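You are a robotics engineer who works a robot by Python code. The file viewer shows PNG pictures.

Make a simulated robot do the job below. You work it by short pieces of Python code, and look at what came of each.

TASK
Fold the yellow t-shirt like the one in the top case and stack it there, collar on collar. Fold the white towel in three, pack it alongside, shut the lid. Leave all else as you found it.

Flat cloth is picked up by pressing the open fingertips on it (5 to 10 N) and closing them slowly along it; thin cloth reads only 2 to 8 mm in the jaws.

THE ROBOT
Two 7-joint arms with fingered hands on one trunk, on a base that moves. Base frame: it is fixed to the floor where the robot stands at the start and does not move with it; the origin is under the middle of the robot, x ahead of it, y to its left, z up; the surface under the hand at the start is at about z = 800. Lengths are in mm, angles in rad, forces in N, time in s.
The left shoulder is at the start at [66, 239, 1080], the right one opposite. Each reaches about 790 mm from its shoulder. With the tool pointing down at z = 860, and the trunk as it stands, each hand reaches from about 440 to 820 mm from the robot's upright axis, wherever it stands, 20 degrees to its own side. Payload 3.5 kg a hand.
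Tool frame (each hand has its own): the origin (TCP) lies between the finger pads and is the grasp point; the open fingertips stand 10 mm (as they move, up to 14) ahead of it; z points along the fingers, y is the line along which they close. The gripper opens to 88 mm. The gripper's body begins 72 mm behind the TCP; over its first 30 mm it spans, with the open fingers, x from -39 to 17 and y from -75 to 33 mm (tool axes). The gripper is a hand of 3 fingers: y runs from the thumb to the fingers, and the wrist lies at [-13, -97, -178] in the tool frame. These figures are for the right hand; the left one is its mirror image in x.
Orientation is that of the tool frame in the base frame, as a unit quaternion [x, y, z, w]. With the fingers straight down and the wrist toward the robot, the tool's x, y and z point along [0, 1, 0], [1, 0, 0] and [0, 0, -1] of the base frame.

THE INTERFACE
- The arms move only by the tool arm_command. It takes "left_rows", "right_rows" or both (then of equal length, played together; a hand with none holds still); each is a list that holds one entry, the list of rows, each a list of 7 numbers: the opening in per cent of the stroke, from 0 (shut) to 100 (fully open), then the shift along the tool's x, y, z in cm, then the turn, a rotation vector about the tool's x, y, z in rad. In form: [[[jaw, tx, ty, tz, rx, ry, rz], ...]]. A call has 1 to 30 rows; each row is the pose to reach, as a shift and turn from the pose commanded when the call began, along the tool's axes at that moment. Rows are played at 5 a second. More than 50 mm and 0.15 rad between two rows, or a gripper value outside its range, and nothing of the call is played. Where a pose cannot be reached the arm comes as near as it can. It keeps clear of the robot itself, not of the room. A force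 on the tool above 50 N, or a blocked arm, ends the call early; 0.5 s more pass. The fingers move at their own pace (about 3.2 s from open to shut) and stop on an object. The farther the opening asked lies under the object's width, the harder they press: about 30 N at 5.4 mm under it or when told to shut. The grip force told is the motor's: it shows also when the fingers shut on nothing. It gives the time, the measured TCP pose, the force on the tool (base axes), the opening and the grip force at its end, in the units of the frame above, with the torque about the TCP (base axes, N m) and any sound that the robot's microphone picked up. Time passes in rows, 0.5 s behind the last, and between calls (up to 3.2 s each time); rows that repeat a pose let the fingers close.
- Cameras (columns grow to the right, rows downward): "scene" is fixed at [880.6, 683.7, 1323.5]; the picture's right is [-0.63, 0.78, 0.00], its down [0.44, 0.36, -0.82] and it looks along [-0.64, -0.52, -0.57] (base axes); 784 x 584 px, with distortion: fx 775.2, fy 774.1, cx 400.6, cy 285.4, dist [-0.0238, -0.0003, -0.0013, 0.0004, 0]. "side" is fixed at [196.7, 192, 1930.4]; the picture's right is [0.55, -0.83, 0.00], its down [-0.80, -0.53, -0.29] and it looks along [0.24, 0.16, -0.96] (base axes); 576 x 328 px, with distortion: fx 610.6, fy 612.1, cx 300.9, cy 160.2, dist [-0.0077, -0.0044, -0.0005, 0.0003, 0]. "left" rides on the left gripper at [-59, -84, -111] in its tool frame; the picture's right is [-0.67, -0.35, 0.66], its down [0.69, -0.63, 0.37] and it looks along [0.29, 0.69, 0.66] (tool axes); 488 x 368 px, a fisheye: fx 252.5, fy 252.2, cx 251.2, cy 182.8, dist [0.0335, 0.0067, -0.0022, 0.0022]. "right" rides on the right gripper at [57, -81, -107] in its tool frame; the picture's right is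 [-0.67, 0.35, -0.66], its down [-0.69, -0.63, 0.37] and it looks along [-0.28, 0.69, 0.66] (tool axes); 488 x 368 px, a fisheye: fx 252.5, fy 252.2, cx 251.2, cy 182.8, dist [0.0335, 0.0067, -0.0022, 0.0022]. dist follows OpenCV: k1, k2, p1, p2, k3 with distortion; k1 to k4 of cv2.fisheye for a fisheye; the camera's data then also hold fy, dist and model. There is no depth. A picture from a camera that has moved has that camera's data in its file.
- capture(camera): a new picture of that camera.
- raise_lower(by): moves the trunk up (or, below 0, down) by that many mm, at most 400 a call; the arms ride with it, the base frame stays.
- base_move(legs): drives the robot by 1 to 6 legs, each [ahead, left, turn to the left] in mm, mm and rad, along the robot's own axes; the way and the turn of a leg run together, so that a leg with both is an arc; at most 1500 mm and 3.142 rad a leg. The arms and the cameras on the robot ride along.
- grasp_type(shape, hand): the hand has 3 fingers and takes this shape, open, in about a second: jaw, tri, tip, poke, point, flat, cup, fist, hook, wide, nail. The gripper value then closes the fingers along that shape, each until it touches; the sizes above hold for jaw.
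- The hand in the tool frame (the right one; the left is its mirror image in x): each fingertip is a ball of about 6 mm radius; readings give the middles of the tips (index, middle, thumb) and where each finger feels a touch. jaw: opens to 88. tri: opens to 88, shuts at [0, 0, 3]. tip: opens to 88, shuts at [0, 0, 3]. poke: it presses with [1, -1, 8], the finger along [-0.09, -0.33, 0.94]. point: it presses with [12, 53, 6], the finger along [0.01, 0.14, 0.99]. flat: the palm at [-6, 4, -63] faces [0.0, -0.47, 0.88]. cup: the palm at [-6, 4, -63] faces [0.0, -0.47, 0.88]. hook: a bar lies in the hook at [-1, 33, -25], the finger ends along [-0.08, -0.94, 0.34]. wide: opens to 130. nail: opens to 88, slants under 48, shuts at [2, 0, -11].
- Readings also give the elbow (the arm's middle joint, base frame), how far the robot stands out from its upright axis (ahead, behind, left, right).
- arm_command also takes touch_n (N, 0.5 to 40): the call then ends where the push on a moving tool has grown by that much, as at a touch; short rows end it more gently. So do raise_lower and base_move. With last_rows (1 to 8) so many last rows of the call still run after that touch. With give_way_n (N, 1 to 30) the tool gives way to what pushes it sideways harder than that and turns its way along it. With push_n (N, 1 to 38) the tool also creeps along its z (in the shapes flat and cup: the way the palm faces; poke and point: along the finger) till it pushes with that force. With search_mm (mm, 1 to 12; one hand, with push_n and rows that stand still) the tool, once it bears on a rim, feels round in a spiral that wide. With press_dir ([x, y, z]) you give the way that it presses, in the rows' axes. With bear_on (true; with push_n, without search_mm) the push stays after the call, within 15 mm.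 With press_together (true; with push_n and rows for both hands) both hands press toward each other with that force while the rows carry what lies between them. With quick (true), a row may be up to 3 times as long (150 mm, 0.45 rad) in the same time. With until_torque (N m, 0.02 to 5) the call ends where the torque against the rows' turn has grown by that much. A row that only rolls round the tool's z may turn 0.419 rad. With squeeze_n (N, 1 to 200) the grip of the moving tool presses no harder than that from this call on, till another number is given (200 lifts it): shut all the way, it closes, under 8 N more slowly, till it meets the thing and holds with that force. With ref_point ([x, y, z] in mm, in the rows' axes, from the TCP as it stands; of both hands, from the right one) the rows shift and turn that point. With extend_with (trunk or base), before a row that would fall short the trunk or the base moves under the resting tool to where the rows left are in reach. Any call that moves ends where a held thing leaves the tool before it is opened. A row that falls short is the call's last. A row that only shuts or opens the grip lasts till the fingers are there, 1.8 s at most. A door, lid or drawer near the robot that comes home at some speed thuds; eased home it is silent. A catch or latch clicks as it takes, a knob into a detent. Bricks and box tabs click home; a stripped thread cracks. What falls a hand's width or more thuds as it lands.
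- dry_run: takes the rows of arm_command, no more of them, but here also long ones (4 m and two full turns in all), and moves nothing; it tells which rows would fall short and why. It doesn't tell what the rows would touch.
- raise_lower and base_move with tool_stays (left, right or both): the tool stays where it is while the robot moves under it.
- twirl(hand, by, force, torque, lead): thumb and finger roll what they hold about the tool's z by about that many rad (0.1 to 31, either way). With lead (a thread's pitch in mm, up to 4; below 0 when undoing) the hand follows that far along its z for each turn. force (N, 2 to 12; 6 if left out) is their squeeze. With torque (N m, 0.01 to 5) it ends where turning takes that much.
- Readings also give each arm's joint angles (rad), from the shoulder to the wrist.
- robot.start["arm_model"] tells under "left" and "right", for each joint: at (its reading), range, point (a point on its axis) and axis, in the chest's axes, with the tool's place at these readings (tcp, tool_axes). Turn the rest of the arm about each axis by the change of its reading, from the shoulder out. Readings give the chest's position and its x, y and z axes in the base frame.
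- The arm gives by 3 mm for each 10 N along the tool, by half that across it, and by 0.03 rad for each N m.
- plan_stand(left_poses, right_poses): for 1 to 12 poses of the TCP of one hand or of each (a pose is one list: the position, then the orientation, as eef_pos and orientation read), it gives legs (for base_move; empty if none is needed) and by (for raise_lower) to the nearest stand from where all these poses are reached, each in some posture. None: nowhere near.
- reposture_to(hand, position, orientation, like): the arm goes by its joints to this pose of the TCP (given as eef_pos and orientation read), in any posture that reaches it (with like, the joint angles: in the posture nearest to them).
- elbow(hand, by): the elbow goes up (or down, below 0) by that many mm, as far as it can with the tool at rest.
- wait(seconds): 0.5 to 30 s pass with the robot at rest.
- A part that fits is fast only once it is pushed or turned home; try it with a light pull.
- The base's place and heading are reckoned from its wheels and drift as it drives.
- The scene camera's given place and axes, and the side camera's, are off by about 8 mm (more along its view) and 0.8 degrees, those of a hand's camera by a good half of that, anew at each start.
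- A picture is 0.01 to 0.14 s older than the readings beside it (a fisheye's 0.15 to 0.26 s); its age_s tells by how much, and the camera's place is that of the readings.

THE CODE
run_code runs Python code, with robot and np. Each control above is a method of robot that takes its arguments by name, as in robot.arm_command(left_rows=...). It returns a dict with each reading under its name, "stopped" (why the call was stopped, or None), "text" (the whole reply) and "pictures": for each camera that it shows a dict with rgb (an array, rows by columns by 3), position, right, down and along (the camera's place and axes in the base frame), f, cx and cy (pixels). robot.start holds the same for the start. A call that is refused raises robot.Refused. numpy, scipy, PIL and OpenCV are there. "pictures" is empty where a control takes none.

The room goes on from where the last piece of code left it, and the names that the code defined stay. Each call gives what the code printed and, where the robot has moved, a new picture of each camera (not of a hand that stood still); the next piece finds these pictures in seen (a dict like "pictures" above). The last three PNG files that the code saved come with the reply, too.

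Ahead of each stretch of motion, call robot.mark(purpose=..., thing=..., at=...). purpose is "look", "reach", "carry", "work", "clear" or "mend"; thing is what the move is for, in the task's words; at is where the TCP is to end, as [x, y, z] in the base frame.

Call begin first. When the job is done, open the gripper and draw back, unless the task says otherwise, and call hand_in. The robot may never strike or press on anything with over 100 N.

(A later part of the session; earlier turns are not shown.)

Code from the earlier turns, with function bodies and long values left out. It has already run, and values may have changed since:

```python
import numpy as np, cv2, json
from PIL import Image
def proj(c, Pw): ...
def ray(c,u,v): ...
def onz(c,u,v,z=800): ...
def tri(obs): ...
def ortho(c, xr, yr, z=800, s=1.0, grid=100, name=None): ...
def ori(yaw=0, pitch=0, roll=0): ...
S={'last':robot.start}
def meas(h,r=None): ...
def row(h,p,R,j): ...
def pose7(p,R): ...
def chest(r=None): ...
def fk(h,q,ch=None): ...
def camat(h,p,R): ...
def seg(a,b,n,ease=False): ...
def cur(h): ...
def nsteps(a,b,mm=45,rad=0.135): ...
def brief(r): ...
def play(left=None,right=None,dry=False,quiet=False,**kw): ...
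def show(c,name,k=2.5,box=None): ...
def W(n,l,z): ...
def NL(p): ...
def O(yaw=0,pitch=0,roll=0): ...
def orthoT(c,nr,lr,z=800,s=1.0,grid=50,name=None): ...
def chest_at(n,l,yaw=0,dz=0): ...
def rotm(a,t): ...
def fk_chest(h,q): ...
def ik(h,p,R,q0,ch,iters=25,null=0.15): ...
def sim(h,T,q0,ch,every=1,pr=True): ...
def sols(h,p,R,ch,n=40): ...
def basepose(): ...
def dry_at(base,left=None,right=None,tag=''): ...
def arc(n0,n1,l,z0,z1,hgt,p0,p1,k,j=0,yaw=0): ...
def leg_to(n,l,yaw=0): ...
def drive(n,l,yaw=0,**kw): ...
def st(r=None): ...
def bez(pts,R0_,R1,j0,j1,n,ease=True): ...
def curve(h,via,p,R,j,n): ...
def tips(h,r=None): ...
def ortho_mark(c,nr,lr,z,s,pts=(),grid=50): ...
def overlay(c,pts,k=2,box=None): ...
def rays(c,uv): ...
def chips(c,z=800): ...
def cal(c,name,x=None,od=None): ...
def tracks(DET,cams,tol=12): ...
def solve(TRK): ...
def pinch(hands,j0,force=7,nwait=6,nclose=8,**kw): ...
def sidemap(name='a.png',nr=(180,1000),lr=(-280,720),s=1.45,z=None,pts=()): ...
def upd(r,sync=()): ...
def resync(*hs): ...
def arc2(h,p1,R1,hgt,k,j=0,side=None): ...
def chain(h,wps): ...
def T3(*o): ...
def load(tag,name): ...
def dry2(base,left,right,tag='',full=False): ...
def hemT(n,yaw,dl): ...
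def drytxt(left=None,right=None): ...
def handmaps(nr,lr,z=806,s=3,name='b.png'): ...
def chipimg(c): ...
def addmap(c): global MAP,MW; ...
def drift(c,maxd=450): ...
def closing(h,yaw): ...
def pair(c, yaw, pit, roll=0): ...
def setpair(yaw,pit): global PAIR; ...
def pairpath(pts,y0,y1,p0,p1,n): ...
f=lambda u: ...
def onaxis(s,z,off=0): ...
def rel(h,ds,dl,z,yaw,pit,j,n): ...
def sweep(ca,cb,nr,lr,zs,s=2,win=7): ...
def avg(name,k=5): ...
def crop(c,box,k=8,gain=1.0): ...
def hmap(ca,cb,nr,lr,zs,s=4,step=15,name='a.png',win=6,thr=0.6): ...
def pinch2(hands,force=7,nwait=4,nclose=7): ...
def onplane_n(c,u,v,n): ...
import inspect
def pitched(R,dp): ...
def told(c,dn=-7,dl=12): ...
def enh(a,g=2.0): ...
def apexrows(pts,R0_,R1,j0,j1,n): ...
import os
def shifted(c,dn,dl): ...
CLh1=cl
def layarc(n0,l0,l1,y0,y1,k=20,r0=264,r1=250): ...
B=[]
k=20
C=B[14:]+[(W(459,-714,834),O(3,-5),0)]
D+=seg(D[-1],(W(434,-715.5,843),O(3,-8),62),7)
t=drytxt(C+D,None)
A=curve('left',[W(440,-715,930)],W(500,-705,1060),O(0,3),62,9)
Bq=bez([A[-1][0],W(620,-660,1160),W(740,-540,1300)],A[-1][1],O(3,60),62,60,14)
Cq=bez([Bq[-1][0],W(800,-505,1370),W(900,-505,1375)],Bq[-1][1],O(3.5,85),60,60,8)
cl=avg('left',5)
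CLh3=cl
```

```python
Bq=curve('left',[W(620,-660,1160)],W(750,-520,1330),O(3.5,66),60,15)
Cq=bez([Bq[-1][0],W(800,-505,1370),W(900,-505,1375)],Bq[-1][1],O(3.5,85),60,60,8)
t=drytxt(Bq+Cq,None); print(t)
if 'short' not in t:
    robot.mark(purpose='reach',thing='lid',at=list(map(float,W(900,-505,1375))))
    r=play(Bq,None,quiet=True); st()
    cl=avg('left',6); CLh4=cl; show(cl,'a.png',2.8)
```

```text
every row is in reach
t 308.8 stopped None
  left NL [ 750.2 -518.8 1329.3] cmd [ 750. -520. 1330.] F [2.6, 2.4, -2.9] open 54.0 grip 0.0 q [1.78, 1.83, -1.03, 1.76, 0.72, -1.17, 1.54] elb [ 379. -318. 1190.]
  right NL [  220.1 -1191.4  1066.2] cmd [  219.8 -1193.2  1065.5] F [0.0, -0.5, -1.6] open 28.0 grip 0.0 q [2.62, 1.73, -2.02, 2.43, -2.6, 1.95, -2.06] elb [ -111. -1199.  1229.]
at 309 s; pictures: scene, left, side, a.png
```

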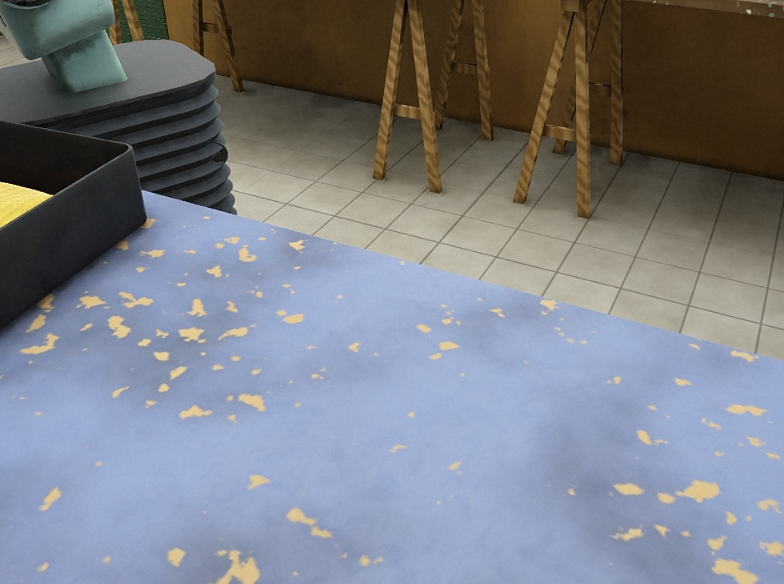

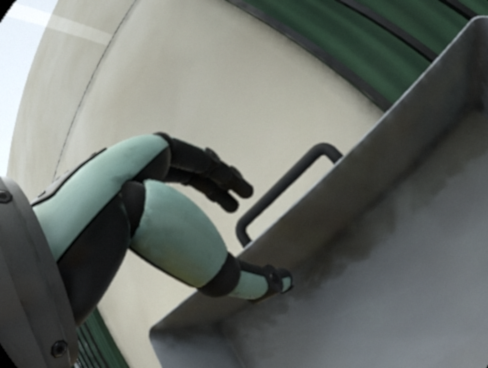

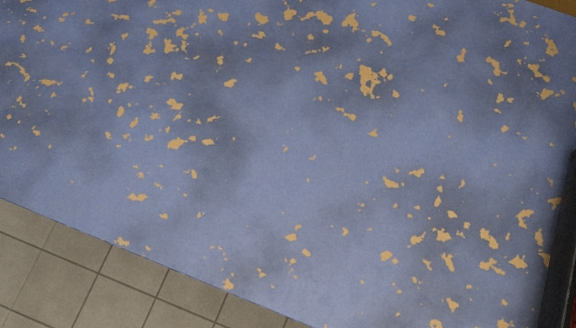

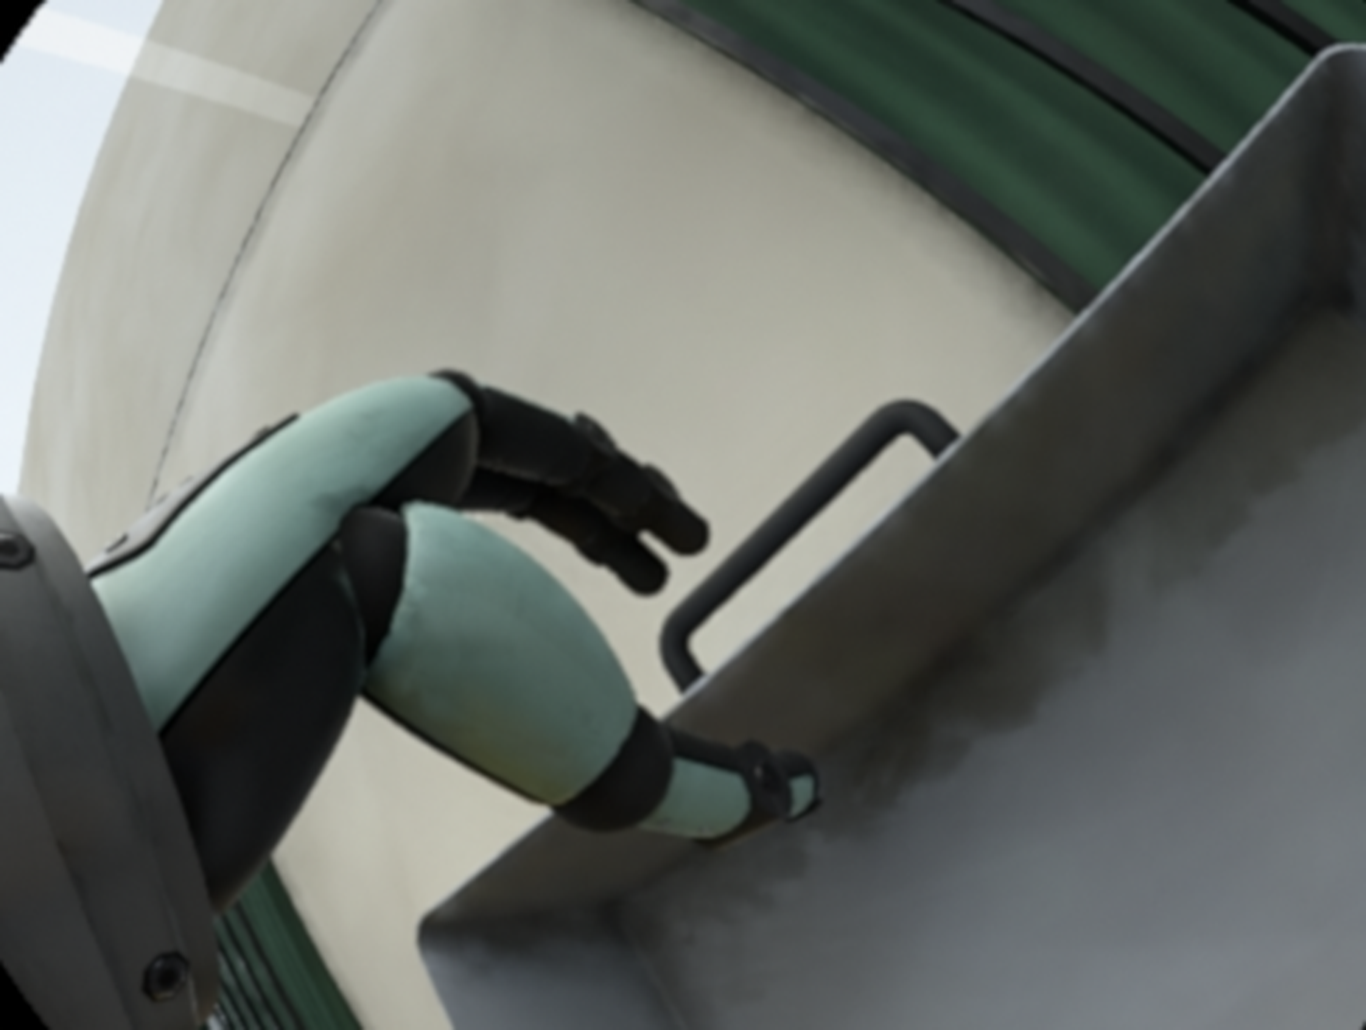

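```python
g=lambda u,v:(u/2.8-0.32,v/2.8-0.32)
print(sorted(os.listdir('pics'))[-40:])
print('bar R',T3((CLh4,*g(906,414)),(CLh1,*g(100,294)),(CLh3,*g(20,118))))
print('bar R',T3((CLh4,*g(906,414)),(CLh1,*g(100,294))))
print('bar L',T3((CLh4,*g(674,640)),(CLh1,*g(30,485))))
print('hinge R end',T3((CLh3,*g(745,343)),(CLh1,*g(957,550))))
def plane(c,a,b):
    n=np.cross(ray(c,*a),ray(c,*b)); n/=np.linalg.norm(n); return n,n@c['position']
def line2(*pl):
    A=np.array([p[0] for p in pl]); d=np.linalg.svd(A)[2][-1]; out=[]
    ax=W(0,1,0)-W(0,0,0)
    for l in(-450,-510,-570):
        x=np.linalg.lstsq(np.vstack([A,ax]),np.r_[[p[1] for p in pl],l],rcond=None)[0]; out.append(NL(x).round(1).tolist())
    return out
print('bar',line2(plane(CLh4,g(700,604),g(870,440)),plane(CLh1,g(37,450),g(78,325))))
print('rim',line2(plane(CLh4,g(470,887),g(1280,103)),plane(CLh1,g(68,520),g(270,60))))
print('rim',line2(plane(CLh4,g(470,887),g(1280,103)),plane(CLh3,g(3,215),g(100,3))))
```

```text
['769_side.json', '769_side.png', '773_left.json', '773_left.png', '774_left.json', '774_left.png', '775_left.json', '775_left.png', '776_left.json', '776_left.png', '777_left.json', '777_left.png', '778_left.json', '778_left.png', '778_right.json', '778_right.png', '778_scene.json', '778_scene.png', '778_side.json', '778_side.png', '781_left.json', '781_left.png', '782_left.json', '782_left.png', '783_left.json', '783_left.png', '784_left.json', '784_left.png', '785_left.json', '785_left.png', '786_left.json', '786_left.png', '787_left.json', '787_left.png', '787_right.json', '787_right.png', '787_scene.json', '787_scene.png', '787_side.json', '787_side.png']
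bar R (array([ 883., -574., 1373.]), array([1.8, 2.1, 0.3]))
bar R (array([ 884., -574., 1373.]), array([1.9, 1.9]))
bar L (array([ 897., -427., 1381.]), array([0.9, 0.9]))
hinge R end (array([ 785., -731.,  915.]), array([0., 0.]))
bar [[860.0, -450.0, 1373.9], [863.4, -510.0, 1373.1], [866.7, -570.0, 1372.3]]
rim [[848.3, -450.0, 1345.1], [856.6, -510.0, 1346.0], [865.0, -570.0, 1347.0]]
rim [[844.6, -450.0, 1344.4], [844.8, -510.0, 1343.6], [845.0, -570.0, 1342.9]]
at 309 s; pictures: none, as the robot has not moved
```

```python
Pp=curve('left',[W(765,-508,1372)],W(808,-503,1402),O(3.3,68),34,7)
t=drytxt(Pp+[(W(900,-498,1372),O(3.3,68),34)],None); print(t)
if 'short' not in t:
    r=play(Pp,None,quiet=True); st()
    cl=avg('left',6); CLh5=cl; show(cl,'a.png',2.8)
fs=sorted([f for f in os.listdir('pics') if f.endswith('left.json')],key=lambda s:int(s.split('_')[0]))[-45:]
print([(f.split('_')[0],NL(np.array(json.load(open('pics/'+f))['position'])).round(0).tolist()) for f in fs][::2])
```

```text
every row is in reach
t 310.8 stopped None
  left NL [ 808.5 -501.7 1402. ] cmd [ 808. -503. 1402.] F [2.5, 2.4, -2.0] open 28.8 grip 0.0 q [1.92, 1.61, -0.97, 1.29, 0.72, -0.95, 1.15] elb [ 421. -369. 1201.]
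  right NL [  220.  -1191.4  1066.3] cmd [  219.8 -1193.2  1065.5] F [0.0, -0.5, -1.5] open 28.0 grip 0.1 q [2.62, 1.73, -2.02, 2.43, -2.6, 1.95, -2.06] elb [ -111. -1199.  1229.]
[('706', [516.0, 532.0, 1310.0]), ('708', [516.0, 532.0, 1310.0]), ('728', [474.0, 116.0, 1310.0]), ('730', [474.0, 116.0, 1310.0]), ('742', [558.0, -774.0, 1310.0]), ('744', [558.0, -774.0, 1310.0]), ('746', [558.0, -774.0, 1310.0]), ('753', [601.0, -716.0, 1199.0]), ('755', [601.0, -716.0, 1199.0]), ('759', [410.0, -766.0, 1042.0]), ('761', [410.0, -766.0, 1042.0]), ('766', [368.0, -778.0, 964.0]), ('768', [368.0, -778.0, 964.0]), ('773', [409.0, -764.0, 1166.0]), ('775', [409.0, -764.0, 1166.0]), ('777', [409.0, -764.0, 1166.0]), ('781', [618.0, -585.0, 1296.0]), ('783', [618.0, -585.0, 1296.0]), ('785', [618.0, -585.0, 1296.0]), ('787', [618.0, -585.0, 1296.0]), ('791', [677.0, -568.0, 1364.0]), ('793', [677.0, -568.0, 1364.0]), ('795', [677.0, -568.0, 1364.0])]
at 311 s; pictures: scene, left, side, a.png
```

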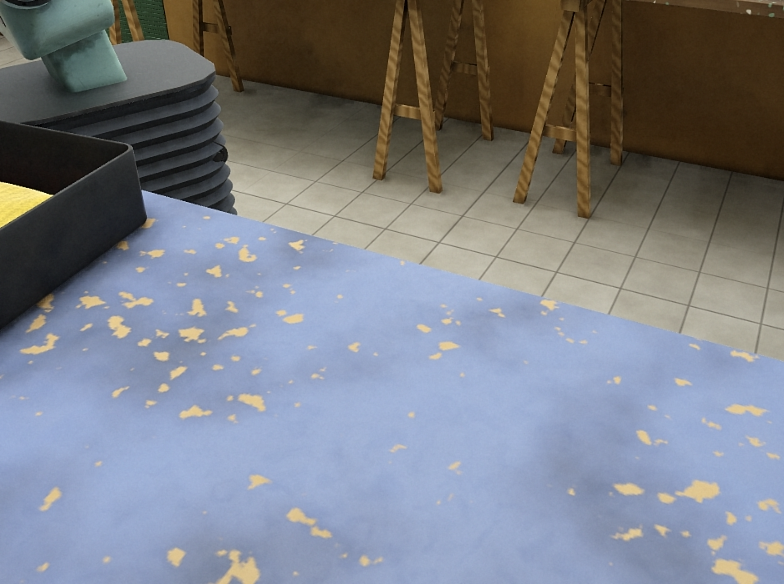

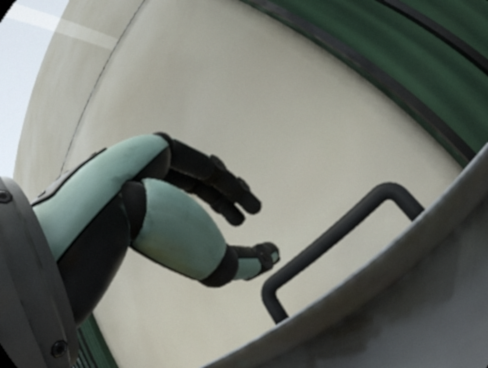

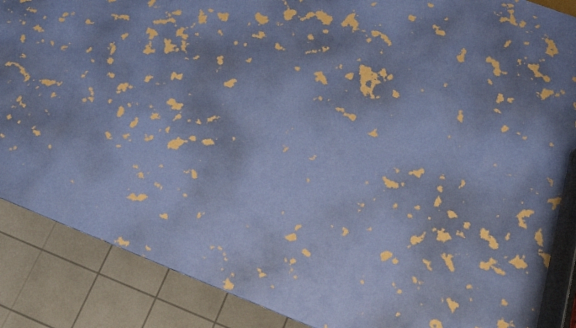

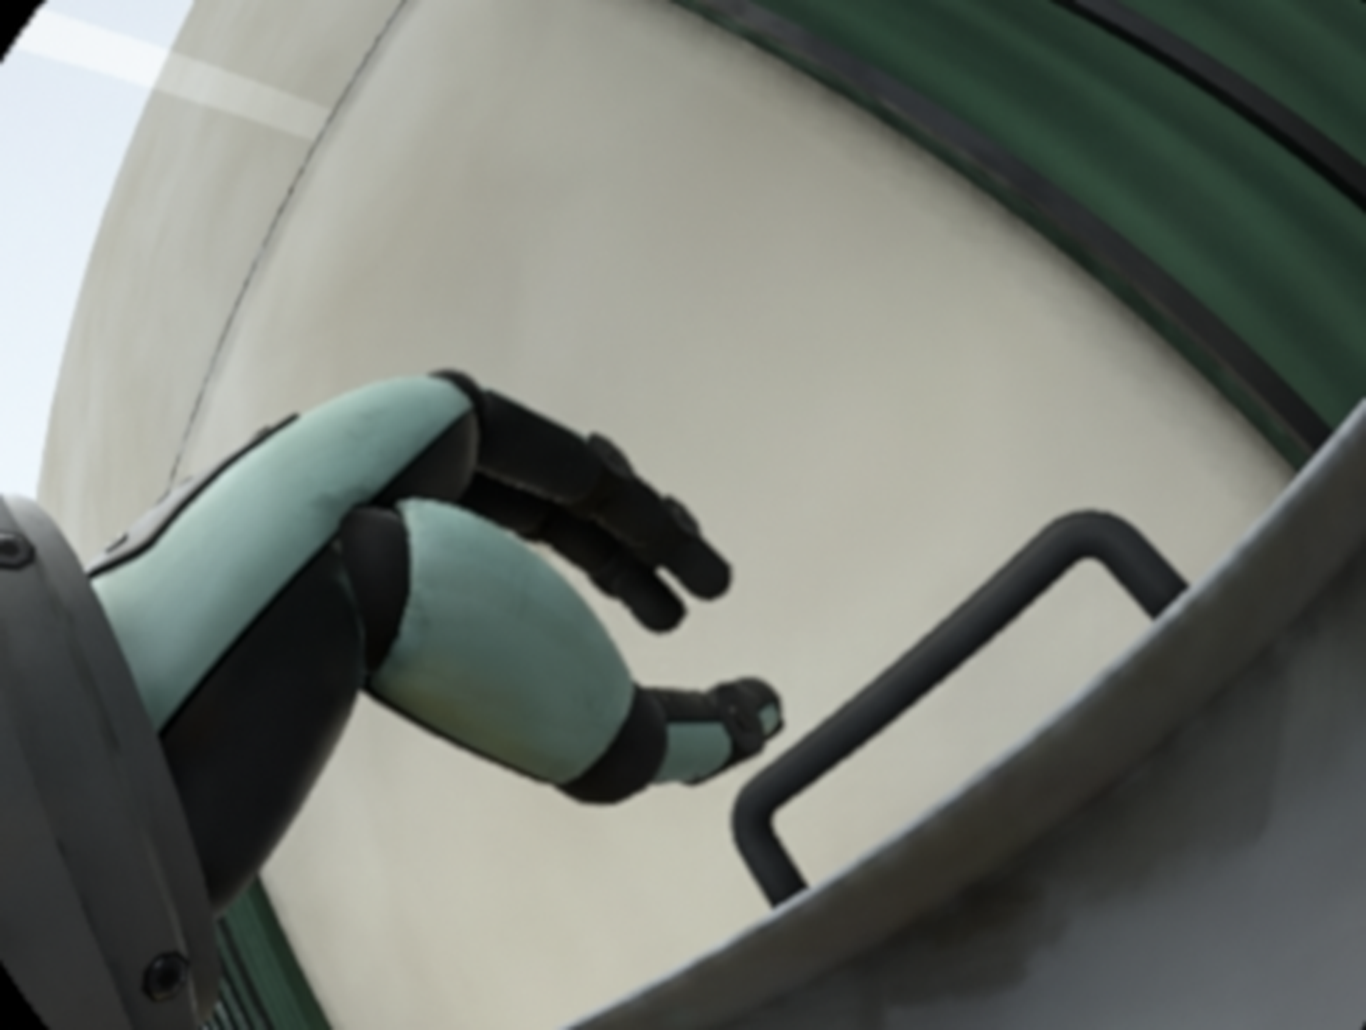

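```python
print('bar R',T3((CLh4,*g(906,414)),(CLh5,*g(1092,534))),T3((CLh4,*g(906,414)),(CLh5,*g(1092,534)),(CLh1,*g(100,294)),(CLh3,*g(20,118))))
print('bar L',T3((CLh4,*g(674,640)),(CLh5,*g(753,816))),T3((CLh4,*g(674,640)),(CLh5,*g(753,816)),(CLh1,*g(30,485))))
print('bar',line2(plane(CLh4,g(700,604),g(870,440)),plane(CLh5,g(790,778),g(1040,566))))
print('rim',line2(plane(CLh4,g(470,887),g(1280,103)),plane(CLh5,g(600,1014),g(1340,432))))
print('rim3',line2(plane(CLh4,g(470,887),g(1280,103)),plane(CLh5,g(600,1014),g(1340,432)),plane(CLh1,g(68,520),g(270,60)),plane(CLh3,g(3,215),g(100,3))))
c759,c766=load('760','left'),load('767','left')
print('hinge R end',T3((CLh3,*g(745,343)),(CLh1,*g(957,550)),(c759,*g(521,203)),(c766,*g(377,33))))
print('hinge L end',T3((CLh3,*g(668,430)),(c759,*g(439,318)),(c766,*g(294,150))))
print('far hinge',T3((c766,*g(117,503)),(CLh3,*g(408,737))))
Image.fromarray(np.hstack([ortho_mark(CLh1,(700,900),(-860,-150),912,1.3,()),ortho_mark(CLh3,(700,900),(-860,-150),912,1.3,())])).save('a.png')
# bar diameter
d=np.linalg.norm(W(880,-530,1375)-CLh5['position']); print('dia',d*np.arccos(ray(CLh5,*g(940,625))@ray(CLh5,*g(966,657))/np.linalg.norm(ray(CLh5,*g(940,625)))/np.linalg.norm(ray(CLh5,*g(966,657)))))
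```

```text
bar R (array([ 867., -574., 1370.]), array([0.3, 0.3])) (array([ 881., -574., 1372.]), array([2.4, 1.7, 1.7, 0.6]))
bar L (array([ 861., -448., 1370.]), array([1., 1.])) (array([ 884., -436., 1375.]), array([2.9, 4.9, 4.1]))
bar [[854.3, -450.0, 1372.2], [861.5, -510.0, 1372.6], [868.8, -570.0, 1372.9]]
rim [[840.1, -450.0, 1343.4], [844.4, -510.0, 1343.6], [848.8, -570.0, 1343.7]]
rim3 [[841.7, -450.0, 1343.6], [844.7, -510.0, 1343.8], [847.7, -570.0, 1344.1]]
hinge R end (array([ 787., -731.,  913.]), array([0.6, 0.6, 0.6, 0.8]))
hinge L end (array([ 784., -653.,  913.]), array([1.3, 0.6, 0.7]))
far hinge (array([ 766., -347.,  920.]), array([20.7, 20.7]))
dia 11.777714048015309
at 311 s; pictures: a.png
```

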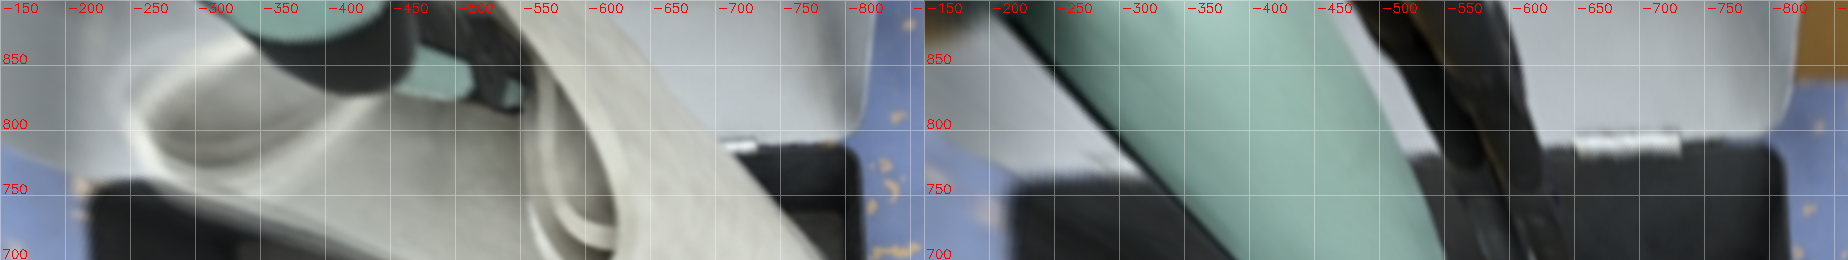

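```python
def toolplane(c,p,R,xt,s=8,yr=(-80,70),zr=(-90,20)):
    yy,zz=np.meshgrid(np.arange(yr[1],yr[0],-1/s),np.arange(zr[0],zr[1],1/s),indexing='ij')
    P=p+R.apply(np.c_[np.full(yy.size,xt),yy.ravel(),zz.ravel()])
    uv=proj(c,P); im=cv2.remap(c['rgb'],uv[:,0].reshape(yy.shape).astype(np.float32),uv[:,1].reshape(yy.shape).astype(np.float32),cv2.INTER_CUBIC)
    im=(255*(im/255.)**0.6).astype(np.uint8).copy()
    for y in range(yr[0],yr[1]+1,10): cv2.line(im,(0,(yr[1]-y)*s),(im.shape[1],(yr[1]-y)*s),(255,0,0) if y==0 else (255,255,0),1); cv2.putText(im,str(y),(2,(yr[1]-y)*s-2),0,0.45,(255,0,0),1)
    for z in range(zr[0],zr[1]+1,10): cv2.line(im,((z-zr[0])*s,0),((z-zr[0])*s,im.shape[0]),(255,0,0) if z==0 else (255,255,0),1); cv2.putText(im,str(z),((z-zr[0])*s+2,12),0,0.45,(255,0,0),1)
    return im
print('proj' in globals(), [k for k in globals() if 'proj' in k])
fs=sorted([f for f in os.listdir('pics') if f.endswith('scene.json')],key=lambda s:int(s.split('_')[0]))[-60:]
print([f.split('_')[0] for f in fs]); print(json.load(open('pics/'+fs[-1])))
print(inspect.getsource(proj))
```

```text
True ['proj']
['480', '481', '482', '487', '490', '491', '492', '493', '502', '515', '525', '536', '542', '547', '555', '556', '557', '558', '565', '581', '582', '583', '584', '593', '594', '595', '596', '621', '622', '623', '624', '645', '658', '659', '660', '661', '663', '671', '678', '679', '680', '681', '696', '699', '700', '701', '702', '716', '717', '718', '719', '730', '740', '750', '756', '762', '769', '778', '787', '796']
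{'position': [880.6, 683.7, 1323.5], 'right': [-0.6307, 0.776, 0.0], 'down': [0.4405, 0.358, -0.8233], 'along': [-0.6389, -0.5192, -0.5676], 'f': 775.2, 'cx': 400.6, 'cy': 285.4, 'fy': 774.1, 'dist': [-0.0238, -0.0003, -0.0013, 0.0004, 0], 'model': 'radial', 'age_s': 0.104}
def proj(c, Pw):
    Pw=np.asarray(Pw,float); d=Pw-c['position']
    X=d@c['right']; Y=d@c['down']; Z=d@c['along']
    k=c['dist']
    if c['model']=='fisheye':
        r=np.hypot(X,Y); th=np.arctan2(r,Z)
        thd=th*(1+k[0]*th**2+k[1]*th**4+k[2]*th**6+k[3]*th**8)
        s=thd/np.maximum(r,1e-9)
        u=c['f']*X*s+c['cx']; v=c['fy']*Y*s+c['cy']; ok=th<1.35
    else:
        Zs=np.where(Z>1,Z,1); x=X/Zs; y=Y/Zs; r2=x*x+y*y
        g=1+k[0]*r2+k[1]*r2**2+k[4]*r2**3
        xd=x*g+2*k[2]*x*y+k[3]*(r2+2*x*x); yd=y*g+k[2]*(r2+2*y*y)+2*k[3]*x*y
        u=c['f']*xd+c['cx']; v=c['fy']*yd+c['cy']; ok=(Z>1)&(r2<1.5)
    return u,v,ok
at 311 s; pictures: none, as the robot has not moved
```

```python
def toolplane(c,p,R,xt,s=6,yr=(-80,70),zr=(-90,20)):
    yy,zz=np.meshgrid(np.arange(yr[1],yr[0],-1/s),np.arange(zr[0],zr[1],1/s),indexing='ij')
    P=p+R.apply(np.c_[np.full(yy.size,xt),yy.ravel(),zz.ravel()])
    u,v,ok=proj(c,P); im=cv2.remap(c['rgb'],u.reshape(yy.shape).astype(np.float32),v.reshape(yy.shape).astype(np.float32),cv2.INTER_CUBIC)
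    im=(255*(im/255.)**0.6).astype(np.uint8).copy()
    for y in range(yr[0],yr[1]+1,10): cv2.line(im,(0,(yr[1]-y)*s),(im.shape[1],(yr[1]-y)*s),(255,0,0) if y==0 else (255,255,0),1); cv2.putText(im,str(y),(2,(yr[1]-y)*s-2),0,0.45,(255,0,0),1)
    for z in range(zr[0],zr[1]+1,10): cv2.line(im,((z-zr[0])*s,0),((z-zr[0])*s,im.shape[0]),(255,0,0) if z==0 else (255,255,0),1); cv2.putText(im,str(z),((z-zr[0])*s+2,12),0,0.45,(255,0,0),1)
    return im
s1=told(load('681','scene'),-11,12)
ims=[toolplane(s1,W(648.5,455.4,869.4),O(-82,8),5),toolplane(s1,W(431,0,1066),O(-35,15),3)]
p,R=meas('left'); ims.append(toolplane(CLh5,p,R,-6))
Image.fromarray(np.hstack(ims)).save('a.png')
```

```text
at 311 s; pictures: a.png
```

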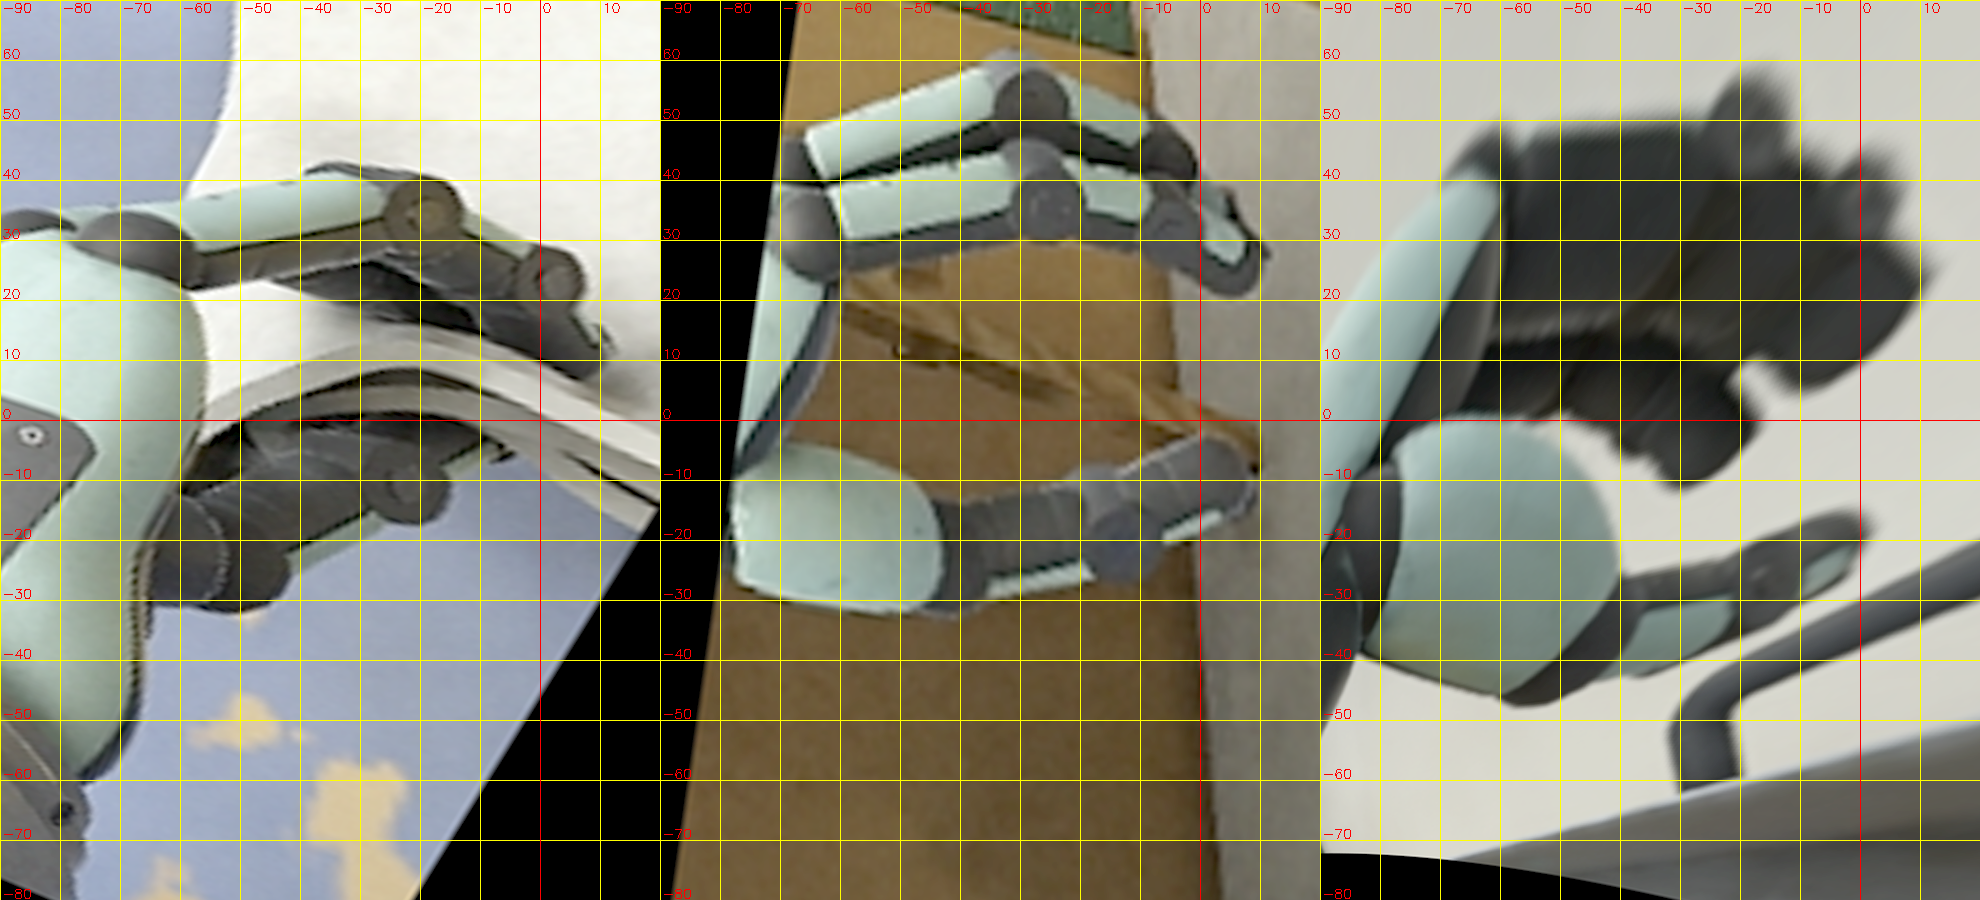

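```python
HY=2.8; HG=np.array([776.,-515.3,912.]); RB=468.6
def barp(phi,hg=None,rb=None):
    hg=HG if hg is None else hg; rb=rb or RB; d=-rb*np.cos(np.radians(phi))
    return W(hg[0]+d*np.cos(np.radians(HY)),hg[1]+d*np.sin(np.radians(HY)),hg[2]+rb*np.sin(np.radians(phi)))
def lidpose(phi,pit,off=(2,-1,-12),j=5,**kw):
    R=O(HY,pit); return (barp(phi,**kw)-R.apply(off),R,j)
print(NL(barp(100.7)).round(1))
pit=lambda phi: np.interp(phi,[0,55,100.7],[75,66,60])
G=[lidpose(100.7,60,(2,0,45),26),lidpose(100.7,60,(2,0,3),26),lidpose(100.7,60,(2,1,-13),14)]
for p1 in(65,58,52):
    print(p1,drytxt(G+[lidpose(f,pit(f)) for f in np.linspace(100.7,p1,12)],None))
for b in[(-300,-690,-30),(-340,-690,-30),(-380,-690,-30),(-260,-740,-15)]:
    dry2(b,[lidpose(f,pit(f)) for f in np.linspace(60,1.7,14)],None)
```

```text
[ 862.9 -511.  1372.5]
65 every row is in reach
58 every row is in reach
52 left hand would fall short: row 15 (row 15: joint 2, 4 at its end (1 is at the shoulder); short by 32.0 mm and 0.017 rad; the last pose is in reach with the trunk moved by -50.0 mm; with extend_with the robot looks for a place from which th
 (-300, -690, -30) every row is in reach
 (-340, -690, -30) every row is in reach
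 (-380, -690, -30) every row is in reach
 (-260, -740, -15) every row is in reach
at 311 s; pictures: scene, side
```

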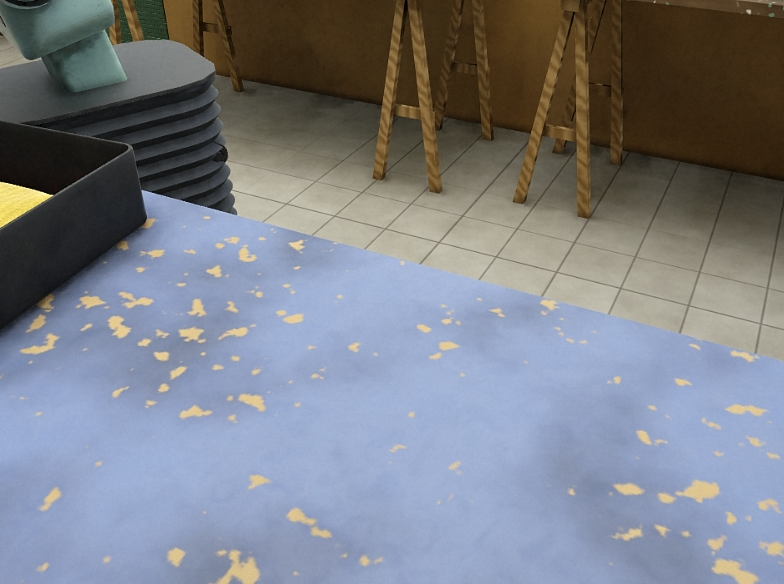

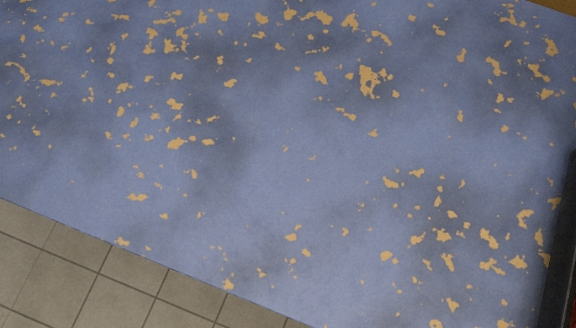

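```python
g0=lidpose(100.7,60,(2,0,16),27)
T=curve('left',[lidpose(100.7,60,(2,0,42))[0]],g0[0],g0[1],27,6)
r=play(T,None,quiet=True); st()
cl=avg('left',5); CLh6=cl
im=Image.fromarray(cl['rgb']).resize((int(488*2.8),int(368*2.8)),Image.LANCZOS); im=np.array(im)
for dl in np.arange(-60,61,10):
    u,v,ok=proj(cl,barp(100.7)+W(-dl*np.sin(np.radians(HY)),dl,0)-W(0,0,0)); cv2.circle(im,(int((u+.32)*2.8),int((v+.32)*2.8)),4,(255,0,0),-1)
Image.fromarray(im).save('a.png'); print([NL(p).round(0) for p in tips('left')])
```

```text
t 312.4 stopped None
  left NL [ 849.5 -513.4 1379.9] cmd [ 849.2 -513.7 1380.5] F [1.2, 2.7, -0.3] open 23.8 grip 0.0 q [2.0, 1.46, -1.04, 1.03, 0.86, -0.92, 0.97] elb [ 440. -408. 1211.]
  right NL [  220.1 -1191.6  1066.1] cmd [  219.8 -1193.2  1065.5] F [0.2, -0.5, -1.3] open 28.0 grip 0.2 q [2.62, 1.73, -2.02, 2.43, -2.6, 1.95, -2.06] elb [ -111. -1199.  1229.]
[array([ 861., -518., 1394.]), array([ 861., -503., 1393.]), array([ 843., -514., 1362.])]
at 312 s; pictures: scene, left, side, a.png
```

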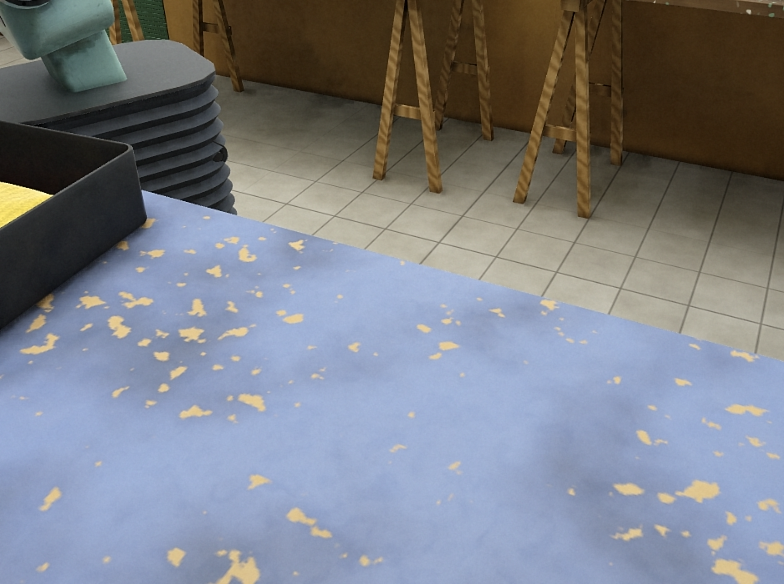

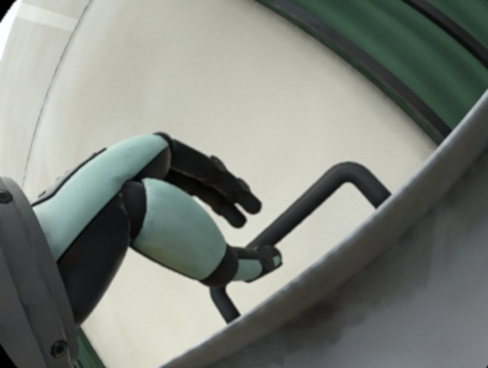

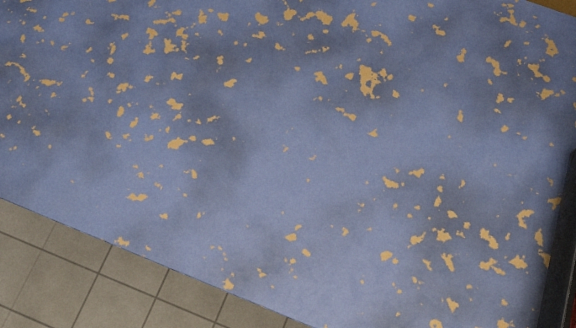

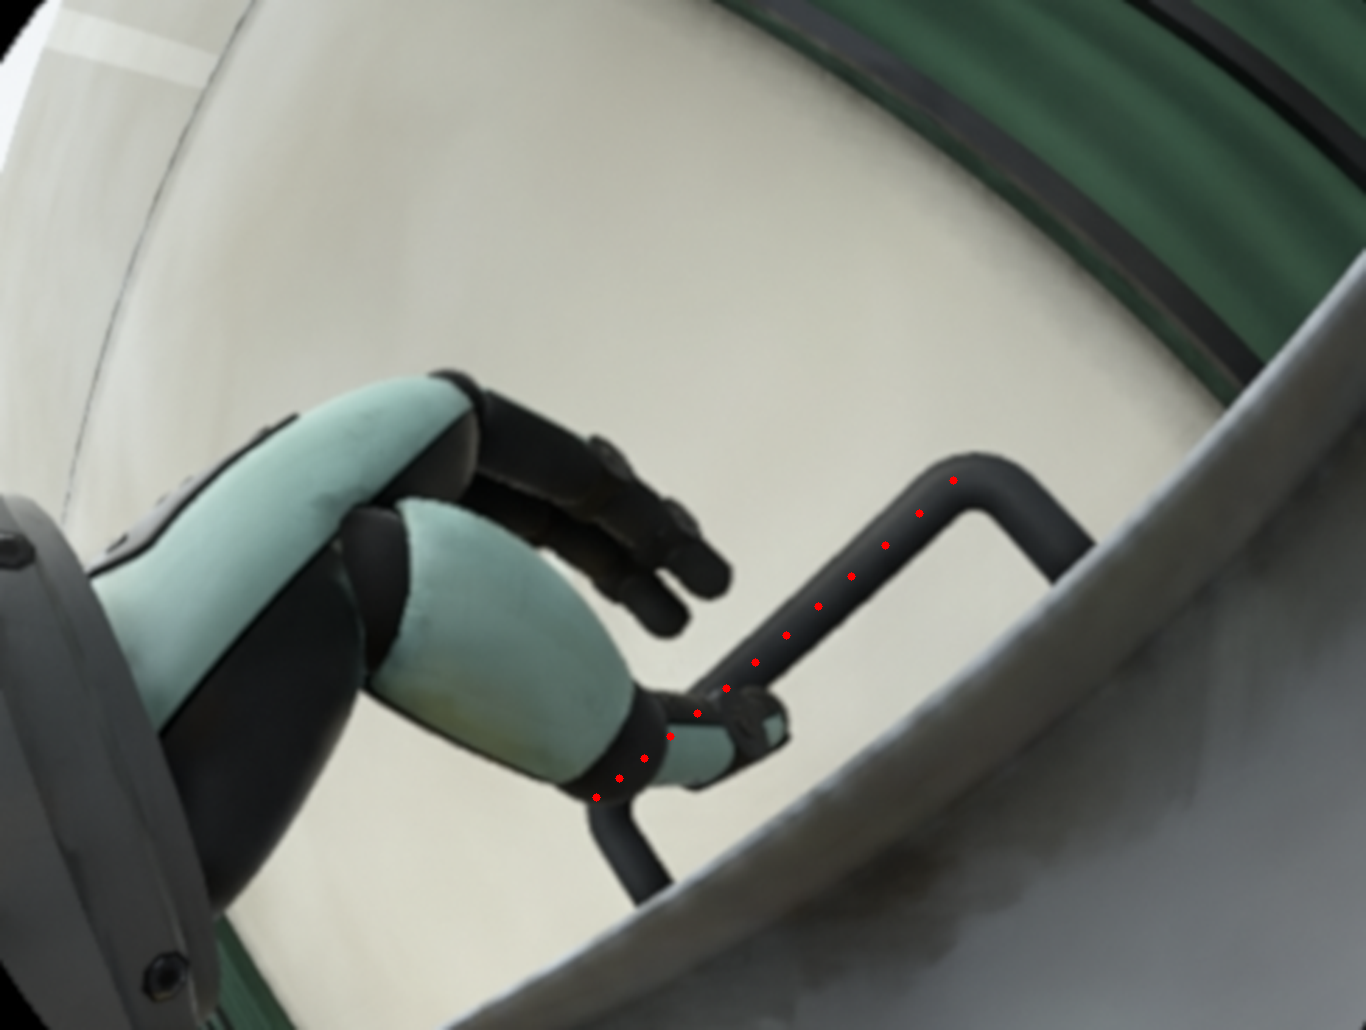

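```python
print('bar R',T3((CLh4,*g(906,414)),(CLh5,*g(1092,534)),(CLh6,*g(974,480))))
print('bar',line2(plane(CLh4,g(700,604),g(870,440)),plane(CLh5,g(790,778),g(1040,566)),plane(CLh6,g(750,668),g(920,513))))
T=[lidpose(100.7,60,(2,0,9),27),lidpose(100.7,60,(2,0,3),26),lidpose(100.7,60,(2,0,-3),22),lidpose(100.7,60,(2,0.5,-8),17),lidpose(100.7,60,(2,1,-13),13)]
r=play(T,None,quiet=True,touch_n=7); st()
if not r['stopped']:
    r=play([lidpose(100.7,60,(2,1,-13),5)]*3,None,quiet=True); st()
print([NL(p).round(0) for p in tips('left')])
cl=avg('left',3); Image.fromarray(crop(cl,(150,110,370,320),5,0.8)).save('a.png')
```

```text
bar R (array([ 867., -574., 1370.]), array([0.2, 0.4, 0.3]))
bar [[854.1, -450.0, 1372.1], [861.2, -510.0, 1372.5], [868.3, -570.0, 1372.8]]
t 314.2 stopped stopped in row 5 (left hand): the force on the tool changed by as much as was asked; the commanded pose now lies on the row's line, as far along as the tool got
  left NL [ 866.9 -512.5 1372.2] cmd [ 866.9 -512.5 1372.2] F [0.7, 2.7, 4.5] open 16.8 grip 5.0 q [1.98, 1.42, -1.04, 0.93, 0.83, -0.84, 0.92] elb [ 447. -421. 1208.]
  right NL [  219.  -1192.2  1066. ] cmd [  219.8 -1193.2  1065.5] F [0.7, -1.1, -1.8] open 28.0 grip 0.0 q [2.62, 1.72, -2.02, 2.43, -2.6, 1.95, -2.06] elb [ -111. -1199.  1229.]
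   left_touch [[-5.2, 12.4, 6.2], [11.7, 13.8, 10.0], None]
[array([ 876., -517., 1384.]), array([ 878., -501., 1384.]), array([ 863., -514., 1363.])]
at 314 s; pictures: scene, left, side, a.png
```

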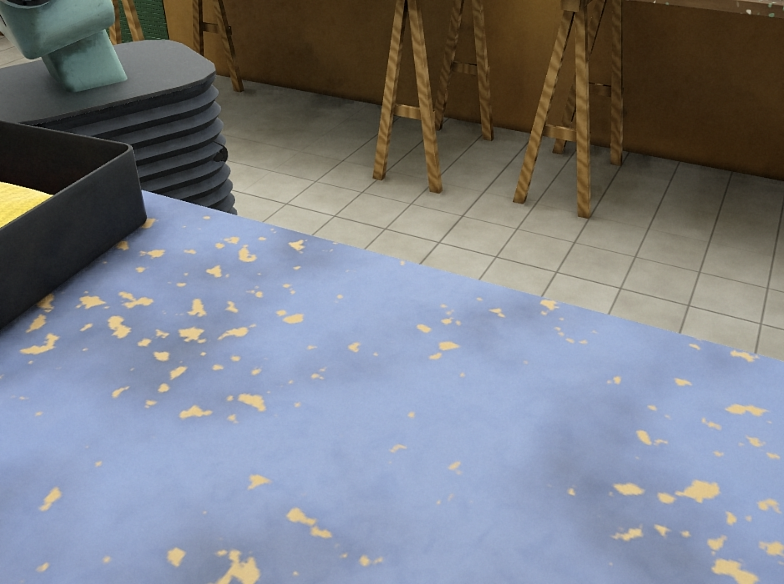

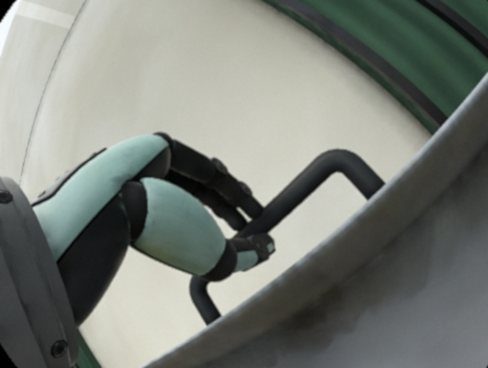

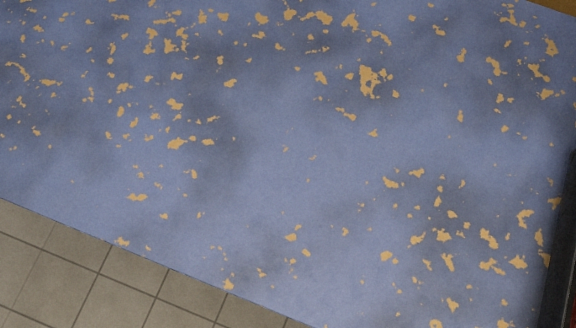

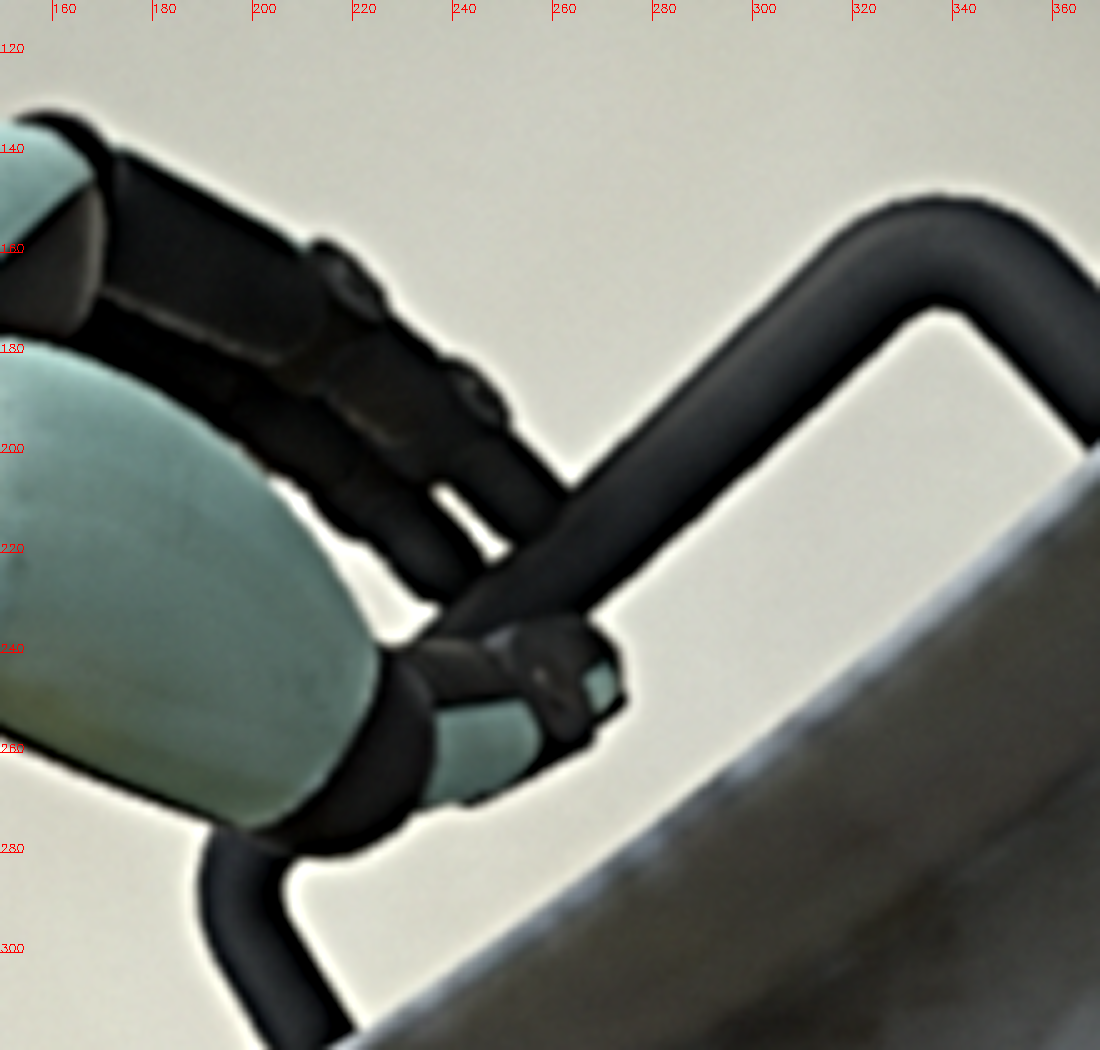

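```python
CLh7=avg('left',8); print(NL(CLh7['position']).round(0), [NL(c['position']).round(0) for c in(CLh4,CLh5,CLh6)])
def barline(c,box):
    # centre line and half width of the dark bar from sub-pixel edge fits
    im=cv2.cvtColor(c['rgb'],cv2.COLOR_RGB2GRAY).astype(np.float32); (u0,v0),(u1,v1)=box; d=np.array([u1-u0,v1-v0],float); d/=np.linalg.norm(d); nr=np.array([-d[1],d[0]]); E=[[],[]]
    from scipy.ndimage import map_coordinates as mc
    for t in np.linspace(0,1,15):
        p=np.array([u0+(u1-u0)*t,v0+(v1-v0)*t]); s=np.arange(-15,15,0.1); pr=mc(im,[p[1]+s*nr[1],p[0]+s*nr[0]],order=1)
        th=(np.percentile(pr,90)+np.percentile(pr,15))/2; i0=len(s)//2; a=i0; b=i0
        while a>0 and pr[a]<th: a-=1
        while b<len(s)-1 and pr[b]<th: b+=1
        for k,i in enumerate((a,b)): w=ray(c,*(p+s[i]*nr)); E[k].append(w/np.linalg.norm(w))
    ax=W(-np.sin(np.radians(HY)),np.cos(np.radians(HY)),0)-W(0,0,0); fw=W(np.cos(np.radians(HY)),np.sin(np.radians(HY)),0)-W(0,0,0)
    el=[np.degrees(np.arctan2(np.array(e)[:,2],np.array(e)@fw)) for e in E]
    return (c['position']-W(0,-511,0))@fw,c['position'][2],el[0].mean(),el[1].mean(),np.polyfit(np.arange(15),el[0],1)[0]*14
V=[barline(CLh4,(g(730,575),g(850,460))),barline(CLh5,(g(830,742),g(1020,584))),barline(CLh6,(g(800,622),g(915,517))),barline(CLh7,((277,207),(315,174)))]
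for v in V: print(np.round(v,2),'width',round(abs(v[2]-v[3]),2))
from scipy.optimize import least_squares
def res(x,use_b):
    o=[]
    for n0,z0,a,b,_ in V:
        d=np.hypot(x[0]-n0,x[1]-z0); e=np.degrees(np.arctan2(x[1]-z0,x[0]-n0))+use_b*x[3]; h=np.degrees(np.arcsin(x[2]/d)); o+=[e+h-max(a,b),e-h-min(a,b)]
    return o+[0.01*x[3]]
for ub in(0,1): s=least_squares(res,[865,1372,5.5,0],args=(ub,)); print(s.x.round(2),np.round(s.fun,2))
im=CLh7['rgb'][180:260,215:295].astype(np.float32); im=255*np.clip(im/90,0,1)**0.8; Image.fromarray(cv2.resize(im,None,fx=12,fy=12,interpolation=cv2.INTER_CUBIC).clip(0,255).astype(np.uint8)).save('a.png')
print(S['last']['left_fingertips'],[np.round(proj(CLh7,p)[:2],1) for p in tips('left')])
```

```text
[ 732. -579. 1354.] [array([ 619., -586., 1297.]), array([ 678., -569., 1365.]), array([ 715., -580., 1363.])]
[ 6.14480e+02  1.29698e+03  1.83400e+01  1.56500e+01 -1.30000e-01] width 2.69
[ 6.74700e+02  1.36543e+03  4.21000e+00  5.10000e-01 -4.00000e-02] width 3.69
[ 7.10630e+02  1.36254e+03  5.90000e+00  1.42000e+00 -1.00000e-02] width 4.49
[ 7.28310e+02  1.35405e+03  1.01700e+01  5.11000e+00 -9.00000e-02] width 5.05
[ 863.52 1372.53    6.04    0.  ] [-0.14 -0.1  -0.22 -0.19  0.09  0.06  0.15  0.13  0.  ]
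[8.66870e+02 1.37083e+03 6.16000e+00 7.00000e-01] [ 0.01  0.02 -0.06 -0.04  0.09  0.06 -0.04 -0.04  0.01]
[[-5.0, 14.4, 2.4], [10.4, 15.5, 4.1], [-1.1, -10.3, 1.3]] [array([255.5, 208.8]), array([240.7, 223.6]), array([265.3, 242.5])]
at 314 s; pictures: a.png
```

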